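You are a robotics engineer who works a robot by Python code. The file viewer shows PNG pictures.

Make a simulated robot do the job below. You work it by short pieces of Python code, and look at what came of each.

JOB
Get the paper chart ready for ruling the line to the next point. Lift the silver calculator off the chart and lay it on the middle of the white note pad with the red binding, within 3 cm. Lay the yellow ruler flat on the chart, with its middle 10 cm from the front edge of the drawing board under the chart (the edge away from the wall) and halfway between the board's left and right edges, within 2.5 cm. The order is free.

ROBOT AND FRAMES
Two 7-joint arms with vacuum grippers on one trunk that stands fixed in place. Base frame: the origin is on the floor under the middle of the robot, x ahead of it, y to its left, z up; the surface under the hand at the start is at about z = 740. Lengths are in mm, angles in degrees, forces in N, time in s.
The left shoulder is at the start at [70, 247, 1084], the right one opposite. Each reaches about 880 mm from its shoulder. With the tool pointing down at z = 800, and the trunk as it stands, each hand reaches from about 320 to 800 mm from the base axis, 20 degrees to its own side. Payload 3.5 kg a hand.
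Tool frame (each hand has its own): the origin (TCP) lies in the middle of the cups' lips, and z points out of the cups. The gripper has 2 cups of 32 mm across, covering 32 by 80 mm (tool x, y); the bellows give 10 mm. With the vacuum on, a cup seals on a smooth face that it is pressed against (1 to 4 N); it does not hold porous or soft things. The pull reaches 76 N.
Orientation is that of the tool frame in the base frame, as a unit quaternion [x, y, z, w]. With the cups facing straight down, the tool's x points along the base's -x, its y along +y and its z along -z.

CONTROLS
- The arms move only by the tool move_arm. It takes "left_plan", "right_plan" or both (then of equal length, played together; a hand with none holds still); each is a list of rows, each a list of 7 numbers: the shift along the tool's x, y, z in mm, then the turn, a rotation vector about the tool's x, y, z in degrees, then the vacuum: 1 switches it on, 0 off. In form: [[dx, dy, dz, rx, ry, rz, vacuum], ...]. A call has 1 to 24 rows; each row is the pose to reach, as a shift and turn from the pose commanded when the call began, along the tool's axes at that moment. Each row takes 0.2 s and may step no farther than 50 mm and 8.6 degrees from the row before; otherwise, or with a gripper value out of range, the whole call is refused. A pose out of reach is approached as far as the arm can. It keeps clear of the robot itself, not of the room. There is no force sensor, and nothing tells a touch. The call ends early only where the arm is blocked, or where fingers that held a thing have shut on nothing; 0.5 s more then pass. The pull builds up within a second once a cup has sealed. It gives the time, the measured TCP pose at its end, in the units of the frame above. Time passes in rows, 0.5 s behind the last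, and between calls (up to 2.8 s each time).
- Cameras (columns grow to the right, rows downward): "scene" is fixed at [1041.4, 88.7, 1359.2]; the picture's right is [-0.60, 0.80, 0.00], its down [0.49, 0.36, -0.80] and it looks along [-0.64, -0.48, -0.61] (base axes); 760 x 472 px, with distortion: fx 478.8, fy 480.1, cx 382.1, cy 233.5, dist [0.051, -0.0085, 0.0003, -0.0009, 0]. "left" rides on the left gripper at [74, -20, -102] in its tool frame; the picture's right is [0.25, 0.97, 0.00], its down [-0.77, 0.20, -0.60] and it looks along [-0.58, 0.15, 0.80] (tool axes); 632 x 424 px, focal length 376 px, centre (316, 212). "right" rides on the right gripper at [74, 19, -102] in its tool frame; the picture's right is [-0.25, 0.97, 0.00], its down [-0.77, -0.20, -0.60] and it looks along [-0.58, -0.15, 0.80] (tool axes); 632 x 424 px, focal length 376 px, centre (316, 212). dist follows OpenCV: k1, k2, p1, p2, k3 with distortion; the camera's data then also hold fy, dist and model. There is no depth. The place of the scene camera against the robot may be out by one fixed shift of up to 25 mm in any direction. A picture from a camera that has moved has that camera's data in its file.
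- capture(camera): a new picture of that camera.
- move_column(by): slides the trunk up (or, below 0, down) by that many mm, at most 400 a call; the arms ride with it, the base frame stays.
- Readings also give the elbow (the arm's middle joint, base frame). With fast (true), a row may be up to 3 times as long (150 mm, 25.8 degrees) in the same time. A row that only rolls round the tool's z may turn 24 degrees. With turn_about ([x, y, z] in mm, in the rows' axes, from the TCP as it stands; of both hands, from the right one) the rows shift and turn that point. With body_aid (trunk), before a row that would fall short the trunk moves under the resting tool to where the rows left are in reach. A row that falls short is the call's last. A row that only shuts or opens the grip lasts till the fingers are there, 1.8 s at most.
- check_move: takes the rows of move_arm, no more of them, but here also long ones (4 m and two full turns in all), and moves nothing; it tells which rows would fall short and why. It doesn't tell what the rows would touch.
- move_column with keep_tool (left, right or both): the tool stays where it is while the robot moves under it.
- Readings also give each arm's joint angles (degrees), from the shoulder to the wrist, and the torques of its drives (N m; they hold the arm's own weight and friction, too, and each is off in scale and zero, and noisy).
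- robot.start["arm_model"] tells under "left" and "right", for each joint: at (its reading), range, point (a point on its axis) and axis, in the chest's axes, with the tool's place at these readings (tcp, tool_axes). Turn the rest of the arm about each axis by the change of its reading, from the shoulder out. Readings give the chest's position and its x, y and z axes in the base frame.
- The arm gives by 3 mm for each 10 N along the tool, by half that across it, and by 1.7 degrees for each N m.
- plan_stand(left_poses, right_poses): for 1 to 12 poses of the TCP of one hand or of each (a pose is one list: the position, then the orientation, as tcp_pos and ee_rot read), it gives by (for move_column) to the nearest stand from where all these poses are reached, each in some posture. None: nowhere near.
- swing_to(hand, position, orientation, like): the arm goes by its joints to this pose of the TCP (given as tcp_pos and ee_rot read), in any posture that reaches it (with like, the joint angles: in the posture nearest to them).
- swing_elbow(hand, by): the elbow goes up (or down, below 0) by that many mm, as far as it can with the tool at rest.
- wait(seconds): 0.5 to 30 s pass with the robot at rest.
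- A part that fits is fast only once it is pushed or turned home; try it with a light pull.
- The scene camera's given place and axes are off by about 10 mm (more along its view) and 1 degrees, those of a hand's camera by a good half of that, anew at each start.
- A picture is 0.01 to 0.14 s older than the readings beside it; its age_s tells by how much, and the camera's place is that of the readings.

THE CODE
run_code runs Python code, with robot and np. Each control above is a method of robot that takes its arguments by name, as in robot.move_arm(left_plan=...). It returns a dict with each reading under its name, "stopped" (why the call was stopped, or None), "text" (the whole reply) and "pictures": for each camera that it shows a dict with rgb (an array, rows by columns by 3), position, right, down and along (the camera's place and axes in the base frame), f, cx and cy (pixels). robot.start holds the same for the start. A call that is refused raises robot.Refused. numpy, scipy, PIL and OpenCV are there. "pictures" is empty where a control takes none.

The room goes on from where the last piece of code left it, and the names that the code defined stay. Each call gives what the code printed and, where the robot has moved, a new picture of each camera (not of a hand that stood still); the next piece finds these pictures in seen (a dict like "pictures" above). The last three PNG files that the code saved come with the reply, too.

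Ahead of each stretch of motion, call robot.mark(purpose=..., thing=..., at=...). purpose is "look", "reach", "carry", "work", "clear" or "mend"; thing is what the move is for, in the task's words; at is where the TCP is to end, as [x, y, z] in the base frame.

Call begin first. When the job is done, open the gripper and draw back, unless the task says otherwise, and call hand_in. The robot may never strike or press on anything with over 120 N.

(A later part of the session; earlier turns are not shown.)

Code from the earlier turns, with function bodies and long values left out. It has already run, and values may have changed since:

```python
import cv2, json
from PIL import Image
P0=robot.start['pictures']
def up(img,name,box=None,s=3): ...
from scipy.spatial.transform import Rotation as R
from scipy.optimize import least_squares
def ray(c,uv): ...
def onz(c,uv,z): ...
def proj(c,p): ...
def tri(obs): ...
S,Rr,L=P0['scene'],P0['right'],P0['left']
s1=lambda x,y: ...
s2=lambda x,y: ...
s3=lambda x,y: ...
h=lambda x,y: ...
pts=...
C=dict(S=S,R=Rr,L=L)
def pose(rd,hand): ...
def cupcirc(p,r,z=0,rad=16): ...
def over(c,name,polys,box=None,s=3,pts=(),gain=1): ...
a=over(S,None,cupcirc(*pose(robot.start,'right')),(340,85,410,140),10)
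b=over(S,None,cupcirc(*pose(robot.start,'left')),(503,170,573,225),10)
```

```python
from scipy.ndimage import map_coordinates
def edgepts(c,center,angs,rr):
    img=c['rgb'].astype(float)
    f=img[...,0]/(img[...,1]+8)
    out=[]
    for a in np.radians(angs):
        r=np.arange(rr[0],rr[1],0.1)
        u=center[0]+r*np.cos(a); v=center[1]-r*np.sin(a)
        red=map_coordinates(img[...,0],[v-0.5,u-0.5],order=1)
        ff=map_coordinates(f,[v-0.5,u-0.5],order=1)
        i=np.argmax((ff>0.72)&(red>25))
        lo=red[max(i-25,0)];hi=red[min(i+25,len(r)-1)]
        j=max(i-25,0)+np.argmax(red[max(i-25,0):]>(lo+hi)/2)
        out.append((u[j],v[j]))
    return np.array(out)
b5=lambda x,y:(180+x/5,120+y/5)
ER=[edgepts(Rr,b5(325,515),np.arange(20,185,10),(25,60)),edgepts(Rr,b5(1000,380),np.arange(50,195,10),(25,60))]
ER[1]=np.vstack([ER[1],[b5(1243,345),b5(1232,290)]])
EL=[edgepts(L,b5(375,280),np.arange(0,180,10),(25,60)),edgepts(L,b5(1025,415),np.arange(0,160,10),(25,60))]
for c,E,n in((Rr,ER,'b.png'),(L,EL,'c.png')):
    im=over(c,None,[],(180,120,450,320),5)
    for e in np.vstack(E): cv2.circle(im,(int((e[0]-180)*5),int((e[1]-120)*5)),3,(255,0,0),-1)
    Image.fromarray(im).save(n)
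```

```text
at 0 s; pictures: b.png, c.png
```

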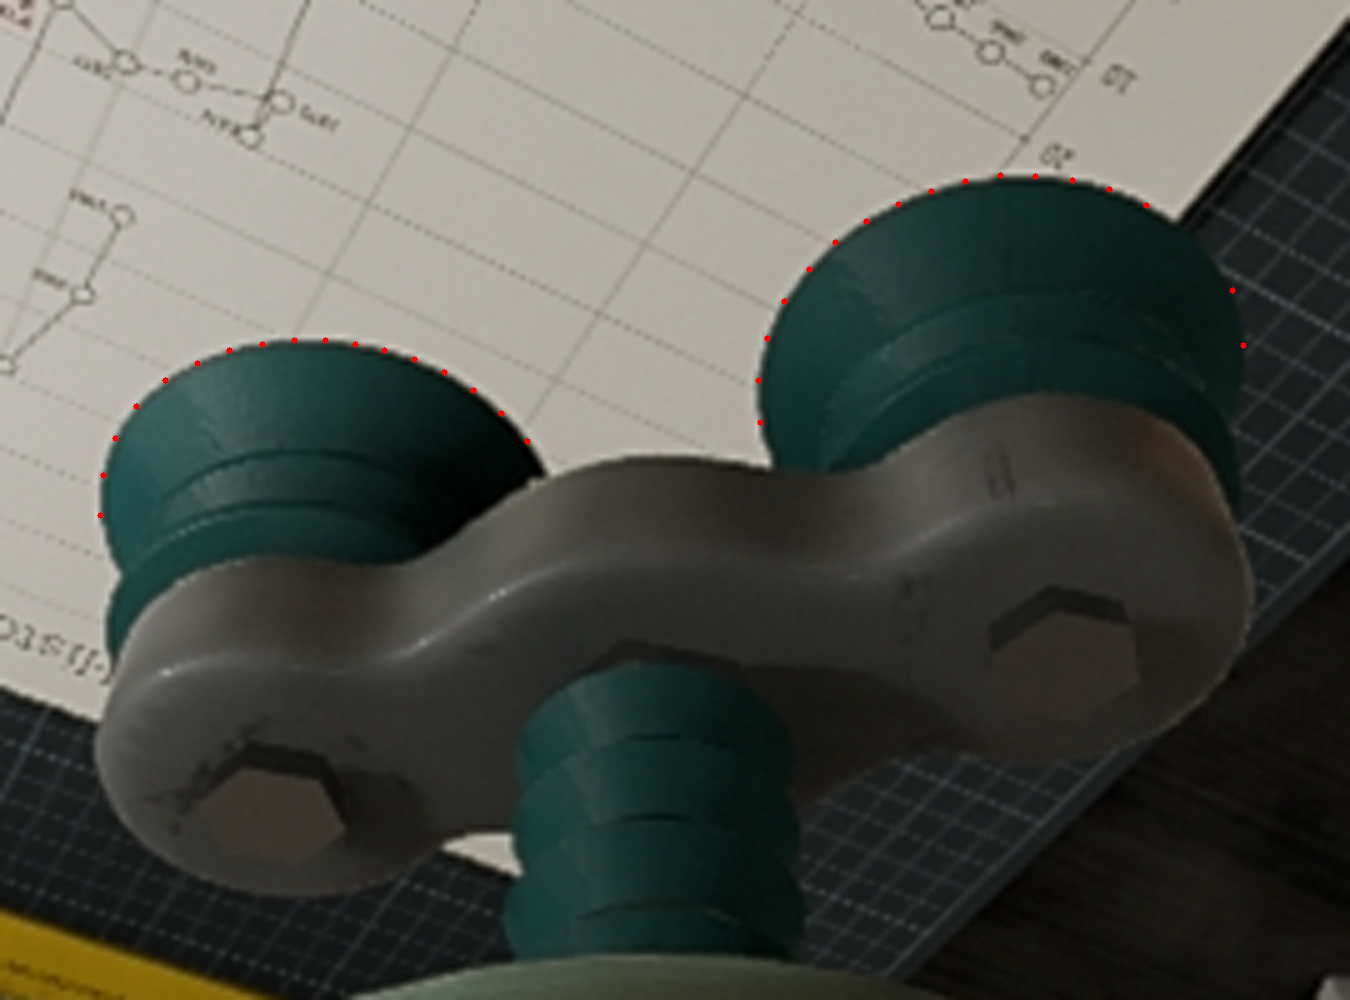

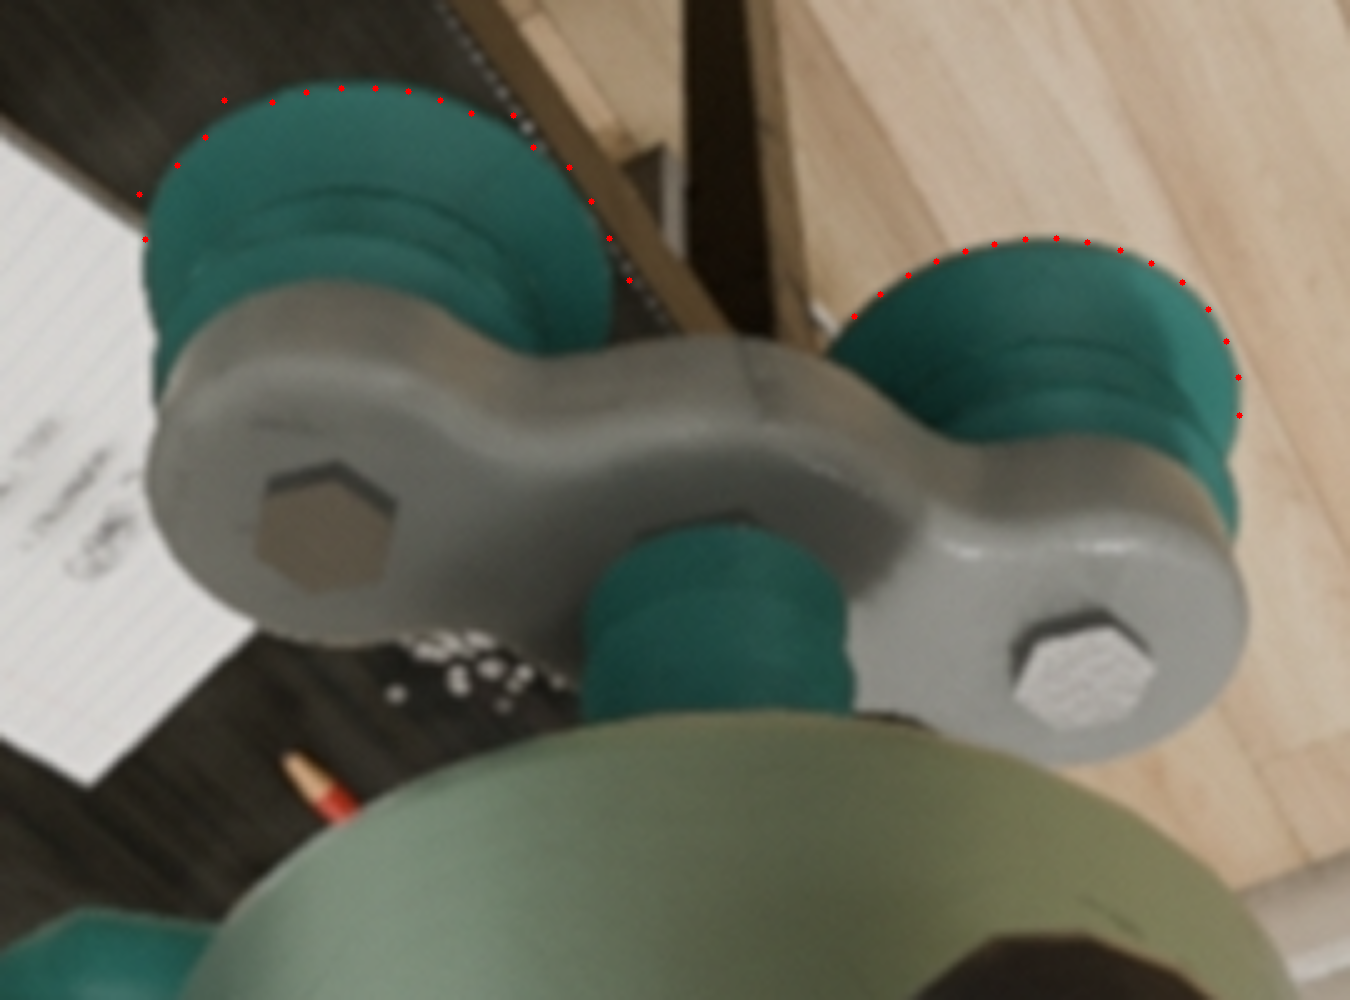

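```python
EL[0]=np.array([b5(*p) for p in [(144,270),(145,240),(176,160),(230,112),(300,85),(360,80),(420,87),(480,108),(540,150),(590,215),(610,270),(612,310)]])
def corr(c,x):
    M=np.array([c['right'],c['down'],c['along']]).T
    U,_,Vt=np.linalg.svd(M);M=U@Vt
    M2=M@R.from_rotvec(np.radians(x[3:6])).as_matrix()
    d=dict(c);d['position']=c['position']+M@x[:3];d['right'],d['down'],d['along']=M2.T
    return d
def cupres(c,E,p,r):
    out=[]
    for e,sy in zip(E,(-1,1)):
        for uv in e:
            o,d=ray(c,uv);o=r.inv().apply(o-p);d=r.inv().apply(d)
            q=o-d*(o[2]+0.3)/d[2]
            out.append(np.hypot(q[0],q[1]-24*sy)-16)
    return np.array(out)
sa=lambda x,y:(340+x/10,85+y/10); sb=lambda x,y:(503+(x-700)/10,170+y/10)
pR,rR=pose(robot.start,'right');pL,rL=pose(robot.start,'left')
known=[(pR+[0,-24,0],sa(248,335)),(pR+[0,24,0],sa(447,395)),(pL+[0,-24,0],sb(880,284)),(pL+[0,24,0],sb(1216,398))]
pts.update({'c1973':dict(S=s2(1196,151),R=h(651,190)),'c1980':dict(S=s2(742,122),R=h(385,492)),'c1981':dict(S=s2(724,160),R=h(412,514)),
'c1982':dict(S=s2(790,153),R=h(452,482)),'c1983':dict(S=s2(855,156),R=h(491,446)),'c1984':dict(S=s2(910,153),R=h(511,408)),
'org':dict(S=s2(1335,340),R=h(1027,288)),'pencil':dict(S=s3(843,972),L=h(594,676))})
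use=['padTL','padTR','padWL','padWR','padBL','matFL','brdFL','rulRF','rulRB','red','blue','pencil']
def res(x):
    Cs=dict(S=corr(S,x[:6]),R=corr(Rr,x[6:12]),L=corr(L,x[12:18]))
    P=x[18:].reshape(-1,3);Pd=dict(zip(use,P))
    r=[x[:3]/15,x[3:6]/0.7,x[6:9]/4,x[9:12]/0.5,x[12:15]/4,x[15:18]/0.5]
    for k,p in Pd.items():
        for a,uv in pts[k].items(): r.append((proj(Cs[a],p)-uv)/(0.6 if k.startswith('pad') else 1.0))
    for p,uv in known: r.append((proj(Cs['S'],p)-uv)/0.6)
    r.append(cupres(Cs['R'],ER,pR,rR)/0.5);r.append(cupres(Cs['L'],EL,pL,rL)/0.5)
    z=np.array([Pd[k][2] for k in use[:5]]);r.append((z-z.mean())/0.5)
    r.append([(Pd['rulRF'][2]-Pd['rulRB'][2])/1,(Pd['rulRF'][2]-Pd['matFL'][2]-3)/1.5,(Pd['brdFL'][2]-Pd['matFL'][2]-4)/2,(z.mean()-Pd['matFL'][2]-4)/3])
    return np.concatenate(r)
x0=np.r_[np.zeros(18),np.concatenate([tri([(C[a],b) for a,b in pts[k].items()])[0] for k in use])]
sol=least_squares(res,x0);x=sol.x
sd=np.sqrt(np.diag(np.linalg.inv(sol.jac.T@sol.jac)))
np.set_printoptions(precision=2)
print(sol.cost,len(sol.fun));print(x[:18].reshape(3,6));print(sd[:18].reshape(3,6))
for k,p,s in zip(use,x[18:].reshape(-1,3),sd[18:].reshape(-1,3)):print(k,p,s)
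print(sol.fun)
XS,XR,XL=x[:6],x[6:12],x[12:18]
Cs=dict(S=corr(S,XS),R=corr(Rr,XR),L=corr(L,XL))
for k in ['c1973','c1980','c1981','c1982','c1983','c1984','org']: print(k,tri([(Cs[a],b) for a,b in pts[k].items()]))
```

```text
23.96657431044598 155
[[11.03  6.67  1.99  0.2   1.02  0.9 ]
 [ 1.28 -3.11 -2.96 -0.43  0.13  0.36]
 [-1.96  9.83 -8.98  0.96  0.07  0.58]]
[[4.16 3.43 3.45 0.23 0.27 0.21]
 [0.44 0.46 0.61 0.2  0.18 0.15]
 [0.48 0.62 0.62 0.26 0.18 0.17]]
padTL [ 672.25 -314.43  745.41] [1.75 1.4  1.39]
padTR [ 542.01 -243.22  745.16] [1.29 1.08 1.29]
padWL [ 682.98 -294.98  745.67] [1.8  1.38 1.4 ]
padWR [ 552.4  -223.67  745.36] [1.33 1.07 1.3 ]
padBL [ 773.8  -128.99  745.51] [2.3  1.37 1.49]
matFL [ 456.27 -239.27  740.86] [1.6  1.33 1.48]
brdFL [ 401.56 -312.16  746.3 ] [1.4  1.14 1.74]
rulRF [ 483.51 -769.9   743.71] [1.78 2.79 1.73]
rulRB [ 508.01 -795.35  743.78] [1.87 2.99 1.86]
red [ 344.62 -690.59  764.76] [1.37 2.97 2.8 ]
blue [ 295.8  -628.07  759.93] [1.17 2.67 3.16]
pencil [754.55 -80.78 740.11] [2.47 1.46 2.11]
[ 0.74  0.44  0.13  0.29  1.46  1.28  0.32 -0.78 -0.74 -0.86  0.26  0.71 -0.49  2.46 -2.25  1.92  0.14  1.16  0.07  0.53  0.12  1.47  0.16 -1.2
 -0.6   0.69  0.97  1.31 -0.24 -1.18 -0.16 -0.21 -0.7  -0.6   0.57  0.31 -0.35 -0.16  0.39 -1.11 -0.53  0.79  0.3  -0.08 -0.55 -0.64  0.15  0.74
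 -0.08 -0.51  0.16  0.15  0.31  0.65 -0.22 -0.07  0.26 -0.02 -0.05  0.22 -0.04  0.14 -0.02 -0.05 -0.12 -0.13  0.04 -0.05 -0.28 -0.22  0.08 -0.09
  0.27  0.12 -0.29  0.02  0.86 -0.29  0.5  -0.41 -0.28  0.24 -0.32 -0.36  0.51  0.3   0.24  0.23  0.12  0.05 -0.07  0.01 -0.03 -0.24  0.01 -0.18
 -0.03  0.03 -0.01  0.08  0.44 -0.15 -0.24 -0.29 -0.18 -0.03 -0.1  -0.17 -0.24 -0.08  0.11 -0.    0.24  0.31  0.41  0.52  0.63  0.62  0.31  0.29
  0.43  0.37  0.29  0.18  0.3   0.44  0.38  0.5   0.86  0.95 -0.14 -0.2  -0.49 -0.36 -0.29 -0.32 -0.28 -0.16 -0.1  -0.09 -0.15 -0.12  0.07  0.04
  0.11  0.27 -0.03 -0.52  0.49 -0.12  0.18 -0.07 -0.1   0.72  0.19]
c1973 (array([ 329.36, -471.73,  747.56]), [2.4, 2.4])
c1980 (array([ 416.39, -619.41,  749.62]), [0.7, 0.7])
c1981 (array([ 431.91, -616.52,  743.24]), [1.1, 1.1])
c1982 (array([ 419.65, -591.64,  748.17]), [0.5, 0.5])
c1983 (array([ 407.87, -568.94,  748.92]), [0.9, 0.9])
c1984 (array([ 394.17, -553.92,  748.77]), [0.7, 0.7])
org (array([ 395.9 , -357.67,  748.89]), [0.5, 0.5])
at 0 s; pictures: none, as the robot has not moved
```

```python
np.set_printoptions(precision=1)
Sc=Cs['S'];Rc=Cs['R']
B={k:onz(Sc,pts[k]['S'],746) for k in ['brdFL','brdFR','brdBL','brdBR']};print(B)
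print([np.linalg.norm(B[a]-B[b]) for a,b in [('brdFL','brdFR'),('brdBL','brdBR'),('brdFL','brdBL'),('brdFR','brdBR')]])
Ru={k:onz(Sc,pts[k]['S'],743.7) for k in ['rulRF','rulRB','rulLF','rulLB']};print(Ru,np.mean(list(Ru.values()),0))
Pa={k:onz(Sc,pts[k]['S'],745.4) for k in ['padTL','padTR','padBL','padBR']};print(Pa,np.mean(list(Pa.values()),0))
for n,uv,z in [('TL',s1(208,277),769),('TR',s1(405,143),769),('BR',s1(760,283),759),('BL',s1(570,415),759)]: print(n,onz(Sc,uv,z))
def topview(c,z,cen,size,s,ang=0):
    n=(int(size[0]*s),int(size[1]*s))
    a=np.radians(ang);up_=np.array([np.cos(a),np.sin(a),0]);rt=np.array([np.sin(a),-np.cos(a),0])
    J,I=np.meshgrid(np.arange(n[0])+.5,np.arange(n[1])+.5)
    P=np.array([cen[0],cen[1],z])+((J-n[0]/2)/s)[...,None]*rt+((n[1]/2-I)/s)[...,None]*up_
    uv=(proj(c,P)-0.5).astype(np.float32)
    return cv2.remap(c['rgb'],uv[...,0],uv[...,1],cv2.INTER_CUBIC)
a=topview(Sc,746,(480,-520),(900,560),1.6,-44);b=topview(Rc,746,(480,-520),(900,560),1.6,-44)
Image.fromarray(a).save('a.png');Image.fromarray(b).save('b.png')
def down(yaw): return R.from_euler('z',yaw,degrees=True)*R.from_quat([0,1,0,0])
rm=np.mean(list(Ru.values()),0)
for yaw in(-44,136):
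    print(robot.plan_stand(right_poses=[list(rm)+list(down(yaw).as_quat())])['text'])
```

```text
{'brdFL': array([ 399.9, -314.1,  746. ]), 'brdFR': array([  91.7, -619.3,  746. ]), 'brdBL': array([ 612.1, -525. ,  746. ]), 'brdBR': array([ 306.9, -831. ,  746. ])}
[np.float64(433.7509313851722), np.float64(432.1559892195991), np.float64(299.2366323011701), np.float64(301.93560150576957)]
{'rulRF': array([ 483.9, -770.3,  743.7]), 'rulRB': array([ 507.5, -795.9,  743.7]), 'rulLF': array([ 705.5, -549.2,  743.7]), 'rulLB': array([ 728.8, -575.1,  743.7])} [ 606.4 -672.6  743.7]
{'padTL': array([ 671.8, -315. ,  745.4]), 'padTR': array([ 541. , -243.1,  745.4]), 'padBL': array([ 773.9, -129.2,  745.4]), 'padBR': array([643.4, -58. , 745.4])} [ 657.5 -186.3  745.4]
TL [ 369.8 -739.1  769. ]
TR [ 272.4 -751.9  769. ]
BR [ 261.9 -612.   759. ]
BL [ 353.6 -607.1  759. ]
by: None
by: None
at 0 s; pictures: scene, a.png, b.png
```

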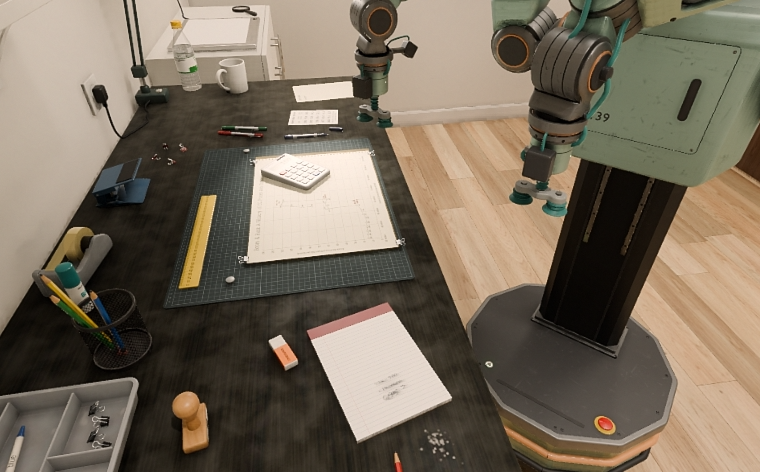

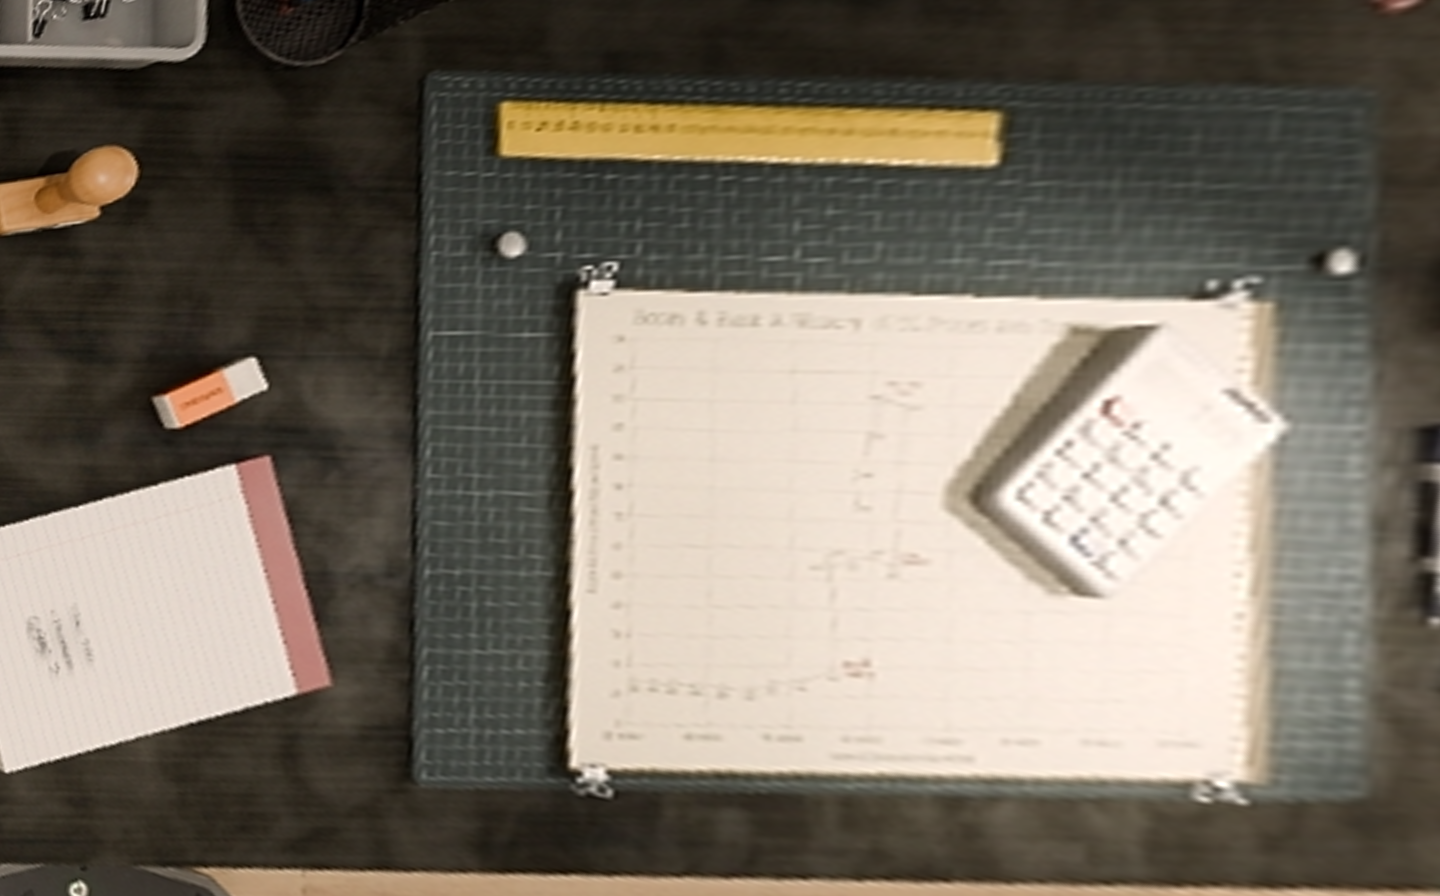

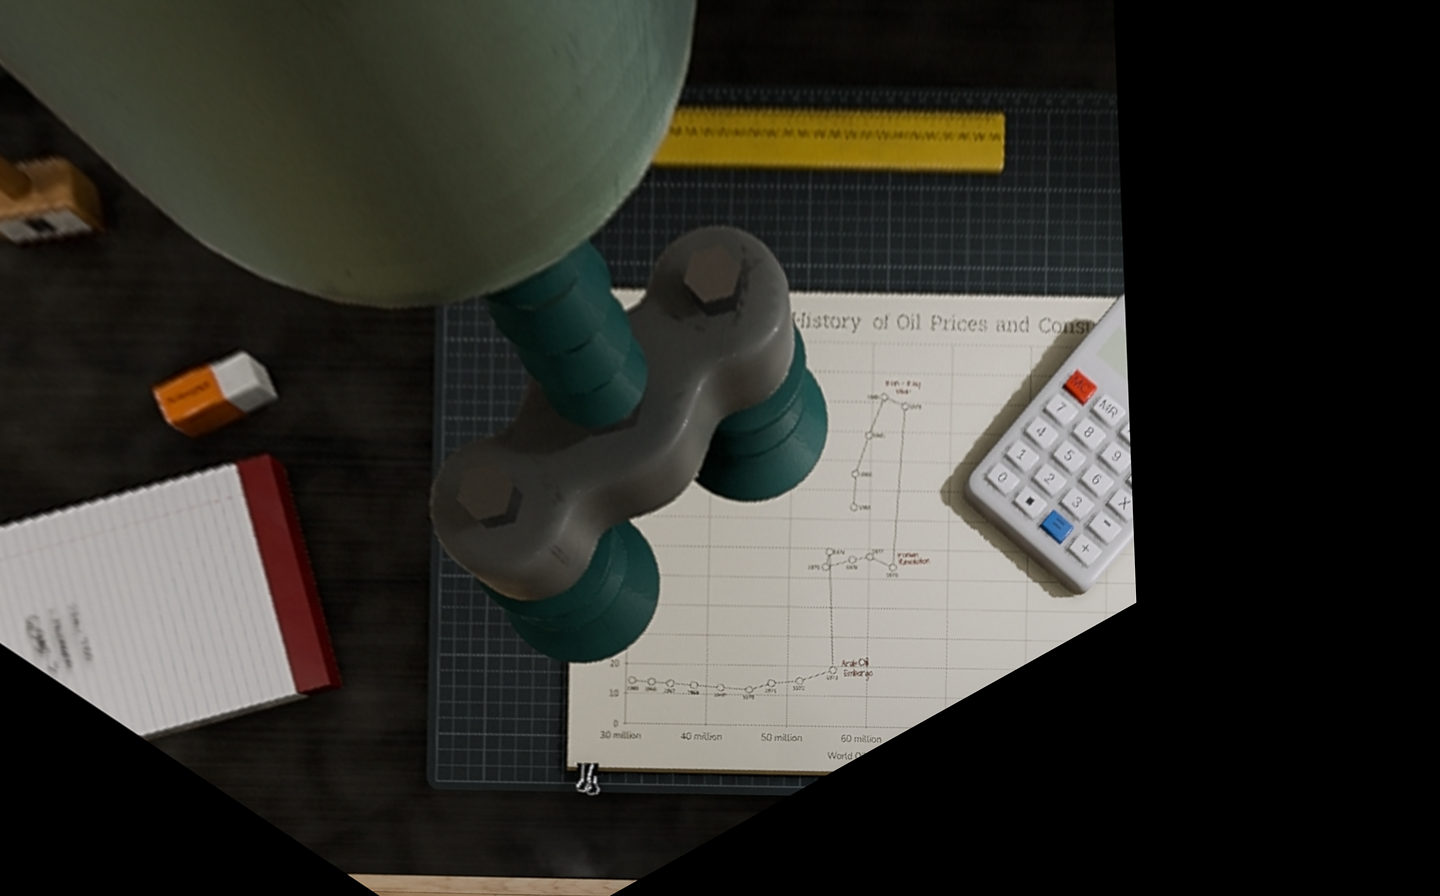

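```python
AM=robot.start['arm_model']['right']
def fk(q,AM=AM,allp=False):
    P=np.array(AM['point'],float);A=np.array(AM['axis'],float);t=np.array(AM['tcp'],float);T=np.array(AM['tool_axes'],float)
    for i in range(7):
        r=R.from_rotvec(A[i]/np.linalg.norm(A[i])*np.radians(q[i]-AM['at'][i]));o=P[i].copy()
        P[i+1:]=o+r.apply(P[i+1:]-o) if i<6 else P[i+1:]
        if i<6:A[i+1:]=r.apply(A[i+1:])
        t=o+r.apply(t-o);T=r.apply(T)
    return (t,R.from_matrix(T.T),P) if allp else (t,R.from_matrix(T.T))
for e in(2,5,10,15,20,25,30,40):
    q=list(AM['at']);q[3]=e;t,r,P=fk(q,allp=True);print(e,np.linalg.norm(P[5]-P[1]))
ua=(Ru['rulLF']+Ru['rulLB']-Ru['rulRF']-Ru['rulRB']);ua/=np.linalg.norm(ua);print(ua,np.degrees(np.arctan2(ua[1],ua[0])))
sh=np.array([69.9,-246.5])
for s in(-100,-75,-50,-25,0):
    p=rm+ua*s
    out=[]
    for lean in(0,2,4,6):
        r=R.from_rotvec(-ua*np.radians(lean))*down(-45)
        out.append(robot.plan_stand(right_poses=[list(p)+list(r.as_quat())])['text'])
    print(s,np.linalg.norm(p[:2]-sh),out,r.apply([0,0,100]))
```

```text
2 691.8217126216874
5 692.8973601152773
10 693.6358504984315
15 693.0555171969793
20 691.1574688142372
25 687.9453312598206
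30 683.4252411201445
40 670.4982310389493
[0.7 0.7 0. ] 44.93587502324866
-100 680.9516296051676 ['by: None', 'by: None', 'by: None', 'by: None'] [  7.4  -7.4 -99.5]
-75 680.6332801385145 ['by: None', 'by: None', 'by: None', 'by: None'] [  7.4  -7.4 -99.5]
-50 681.2328546116178 ['by: None', 'by: None', 'by: None', 'by: None'] [  7.4  -7.4 -99.5]
-25 682.7479347258942 ['by: None', 'by: None', 'by: None', 'by: None'] [  7.4  -7.4 -99.5]
0 685.1724473026145 ['by: None', 'by: None', 'by: None', 'by: None'] [  7.4  -7.4 -99.5]
at 0 s; pictures: scene
```

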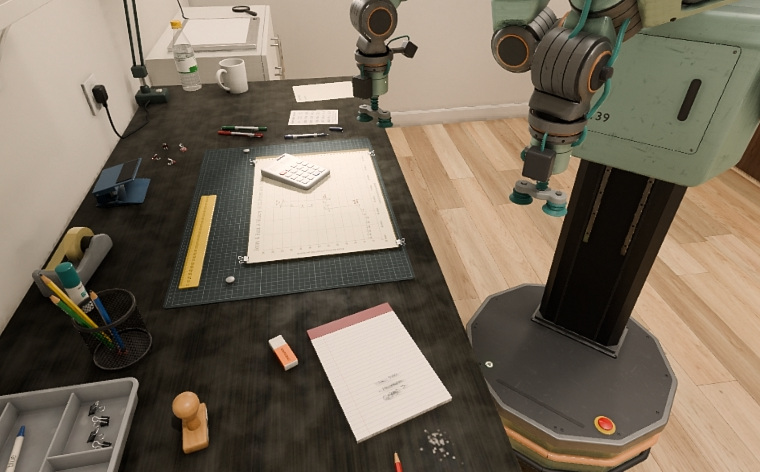

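```python
ub=np.array([ua[1],-ua[0],0])
cmdp,cmdr=pose(robot.start,'right')
def row(p,r,v,base=None):
    bp,br=base or (cmdp,cmdr)
    return [float(a) for a in br.inv().apply(np.array(p)-bp)]+[float(a) for a in np.degrees((br.inv()*r).as_rotvec())]+[v]
for d in(0,20,30,40,50,70,100,150):
    p=rm-ub*d
    print(d,round(np.linalg.norm(p[:2]-sh)),robot.plan_stand(right_poses=[list(p)+list(down(-45).as_quat())])['text'])
for lean in(0,3,6,10,15,20):
    r=R.from_rotvec(-ua*np.radians(lean))*down(-45)
    print(lean,robot.check_move(right_plan=[row(rm+[0,0,60],r,0),row(rm,r,0)])['text'],robot.plan_stand(right_poses=[list(rm)+list(r.as_quat())])['text'])
```

```text
0 685 by: None
20 665 by: None
30 655 by: -100.0
40 645 by: -100.0
50 636 by: -100.0
70 616 by: -100.0
100 586 by: -100.0
150 536 by: 0.0
0 right hand would fall short: row 2 (row 2: the arm is stretched; short by 30.0 mm and 0.0 degrees; the last pose is in reach with the trunk moved by -50.0 mm; with body_aid the robot looks for a place from which the rows are in reach) by: None
3 every row is in reach by: None
6 every row is in reach by: None
10 every row is in reach by: -100.0
15 every row is in reach by: -100.0
20 every row is in reach by: -100.0
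at 0 s; pictures: scene
```

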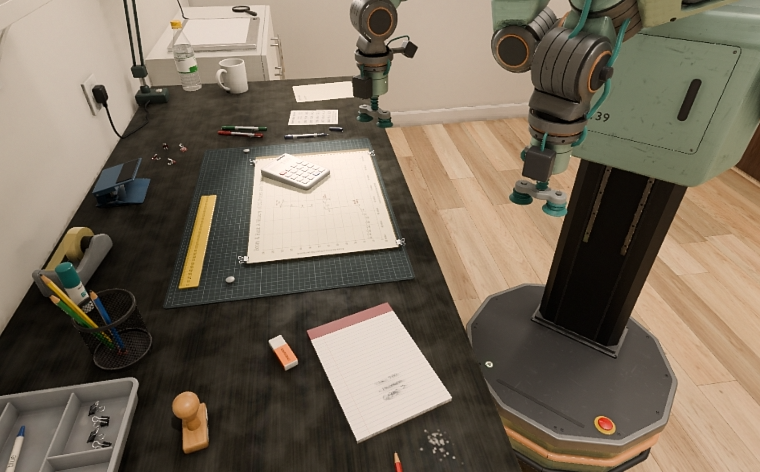

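```python
from scipy.spatial.transform import Slerp
cmdp=np.array([321.8,-427.3,957.7]);cmdr=down(0)
def ease(n,ramp=0.3):
    t=np.linspace(0,1,1001);v=np.minimum(1,np.minimum(t,1-t)/ramp);s=np.cumsum(v);s/=s[-1]
    return np.interp(np.arange(1,n+1)/n,t,s)
def line(p,r,n,v,frm=None):
    p0,r0=frm or (cmdp,cmdr)
    sl=Slerp([0,1],R.concatenate([r0,r]))
    return [(p0+(np.array(p)-p0)*s,sl(min(s,1)),v) for s in ease(n)]
log=[]
def go(path,check=False):
    global cmdp,cmdr
    rows=[row(*w) for w in path]
    if check:
        ps=np.array([cmdp]+[w[0] for w in path]);rs=[cmdr]+[w[1] for w in path]
        print('max step',np.linalg.norm(np.diff(ps,axis=0),axis=1).max(),max(np.degrees((a.inv()*b).magnitude()) for a,b in zip(rs,rs[1:])))
        print(robot.check_move(right_plan=rows)['text']);return
    o=robot.move_arm(right_plan=rows)
    cmdp,cmdr=np.array(path[-1][0],float),path[-1][1]
    print(o['text']);print('stopped',o['stopped'],'cmd',cmdp,'rot err',np.degrees((pose(o,'right')[1]*cmdr.inv()).as_rotvec()))
    log.append((cmdp.copy(),cmdr,o));return o
hov=np.array([319,-722,842.])
robot.mark(purpose='reach',thing='silver calculator',at=[319,-722,768])
o=robot.move_column(by=-100);print(o['text'])
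cmdp=cmdp+[0,0,-100]
path=line(hov,down(-85),15,0)
go(path,True)
```

```text
t: 1.8
left_tcp_pos: [455.3, -50.1, 882.6]
left_ee_rot: [0.0, 1.0, 0.0, 0.0]
left_joint angles: [135.6, -4.8, 61.5, 95.9, 51.9, -41.9, 13.6]
left_joint torques: [14.24, 4.81, 4.89, -4.28, -0.17, -0.08, -0.1]
left_elbow: [328.9, 187.7, 1225.4]
right_tcp_pos: [322.0, -427.9, 858.5]
right_ee_rot: [0.001, 1.0, 0.0, 0.0]
right_joint angles: [167.2, 6.4, -36.5, 136.0, -2.9, -29.8, -35.5]
right_joint torques: [8.27, -5.66, -0.36, -3.51, 0.09, -0.07, -0.22]
right_elbow: [172.0, -306.8, 1324.8]
trunk travel left (down, up): [-480.0, 360.0]
chest position: [-0.8, -1.8, 983.9]
chest axes: [[1.0, 0.0, 0.0002], [0.0, 1.0, -0.0001], [-0.0002, 0.0001, 1.0]]
max step 28.107732492151396 8.095238095238102
every row is in reach
at 2 s; pictures: scene, right, left
```

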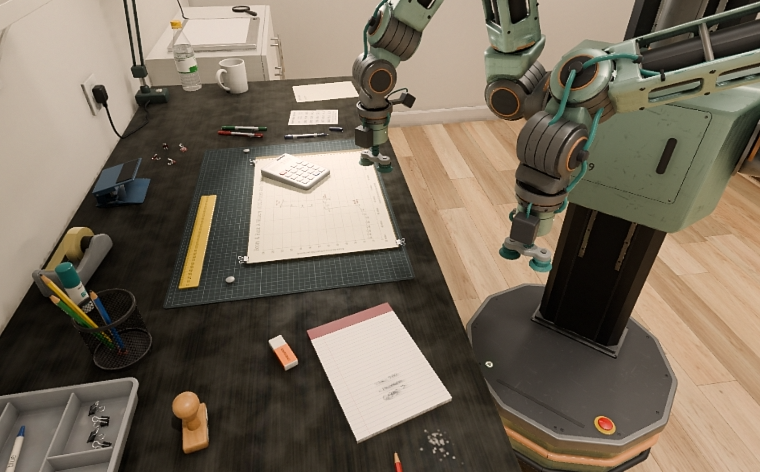

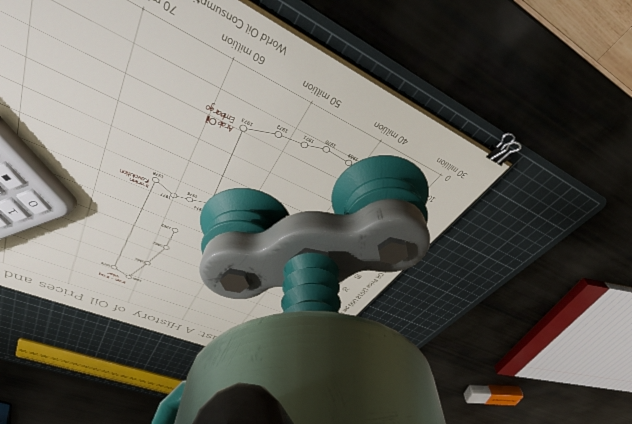

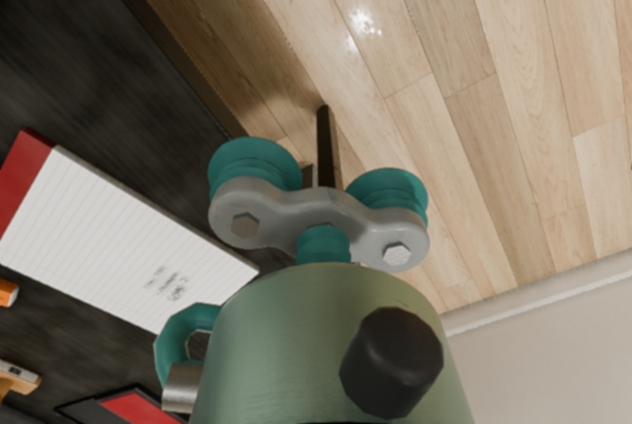

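```python
P1=dict(seen);o1=o
robot.mark(purpose='reach',thing='silver calculator',at=[319,-722,768])
o2=go(path)
```

```text
t: 5.2
left_tcp_pos: [456.6, -49.1, 882.8]
left_ee_rot: [0.0, 1.0, 0.0, 0.0]
left_joint angles: [135.5, -4.9, 61.4, 96.0, 51.9, -41.8, 13.6]
left_joint torques: [15.5, 4.71, 5.29, -4.21, -0.05, -0.11, -0.01]
left_elbow: [328.2, 189.9, 1226.9]
right_tcp_pos: [319.6, -721.8, 842.3]
right_ee_rot: [0.675, 0.738, 0.002, -0.002]
right_joint angles: [155.1, 35.8, -56.8, 88.1, -5.6, -49.5, 25.6]
right_joint torques: [9.14, -15.48, -0.62, -5.2, 0.14, -0.04, -0.23]
right_elbow: [199.7, -476.3, 1227.4]
right joints allow a turn about the tool's z of: [170.0, -230.0]
trunk travel left (down, up): [-480.0, 360.0]
chest position: [-0.7, -2.0, 984.1]
chest axes: [[1.0, 0.0, 0.0], [0.0, 1.0, 0.0001], [0.0, -0.0001, 1.0]]
stopped None cmd [ 319. -722.  842.] rot err [0.3 0.  0.1]
at 5 s; pictures: scene, right
```

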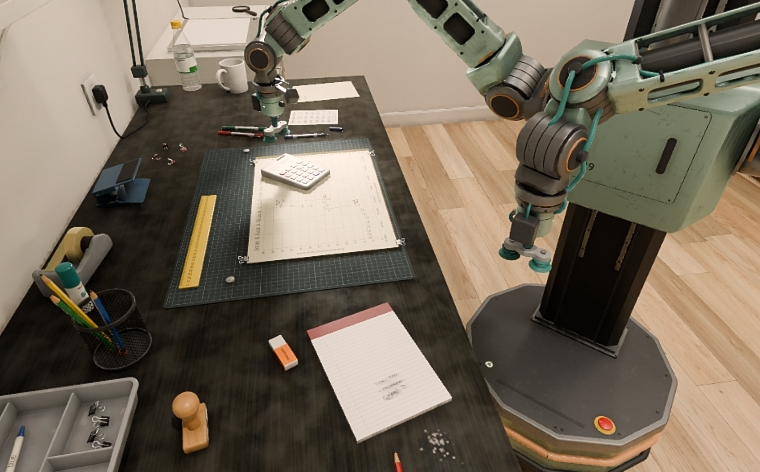

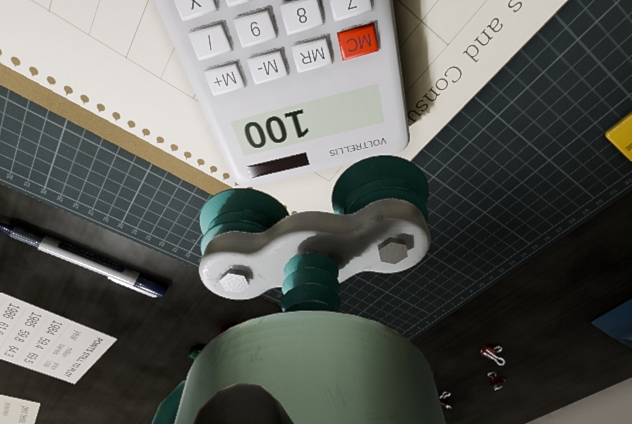

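```python
P2=dict(seen)
up(P2['right']['rgb'],'a.png',(140,0,440,200),5)
over(Rr,'b.png',[],(0,20,160,200),7,gain=1.3)
up(P1['right']['rgb'],'c.png',None,2.5)
```

```text
at 5 s; pictures: a.png, b.png, c.png
```

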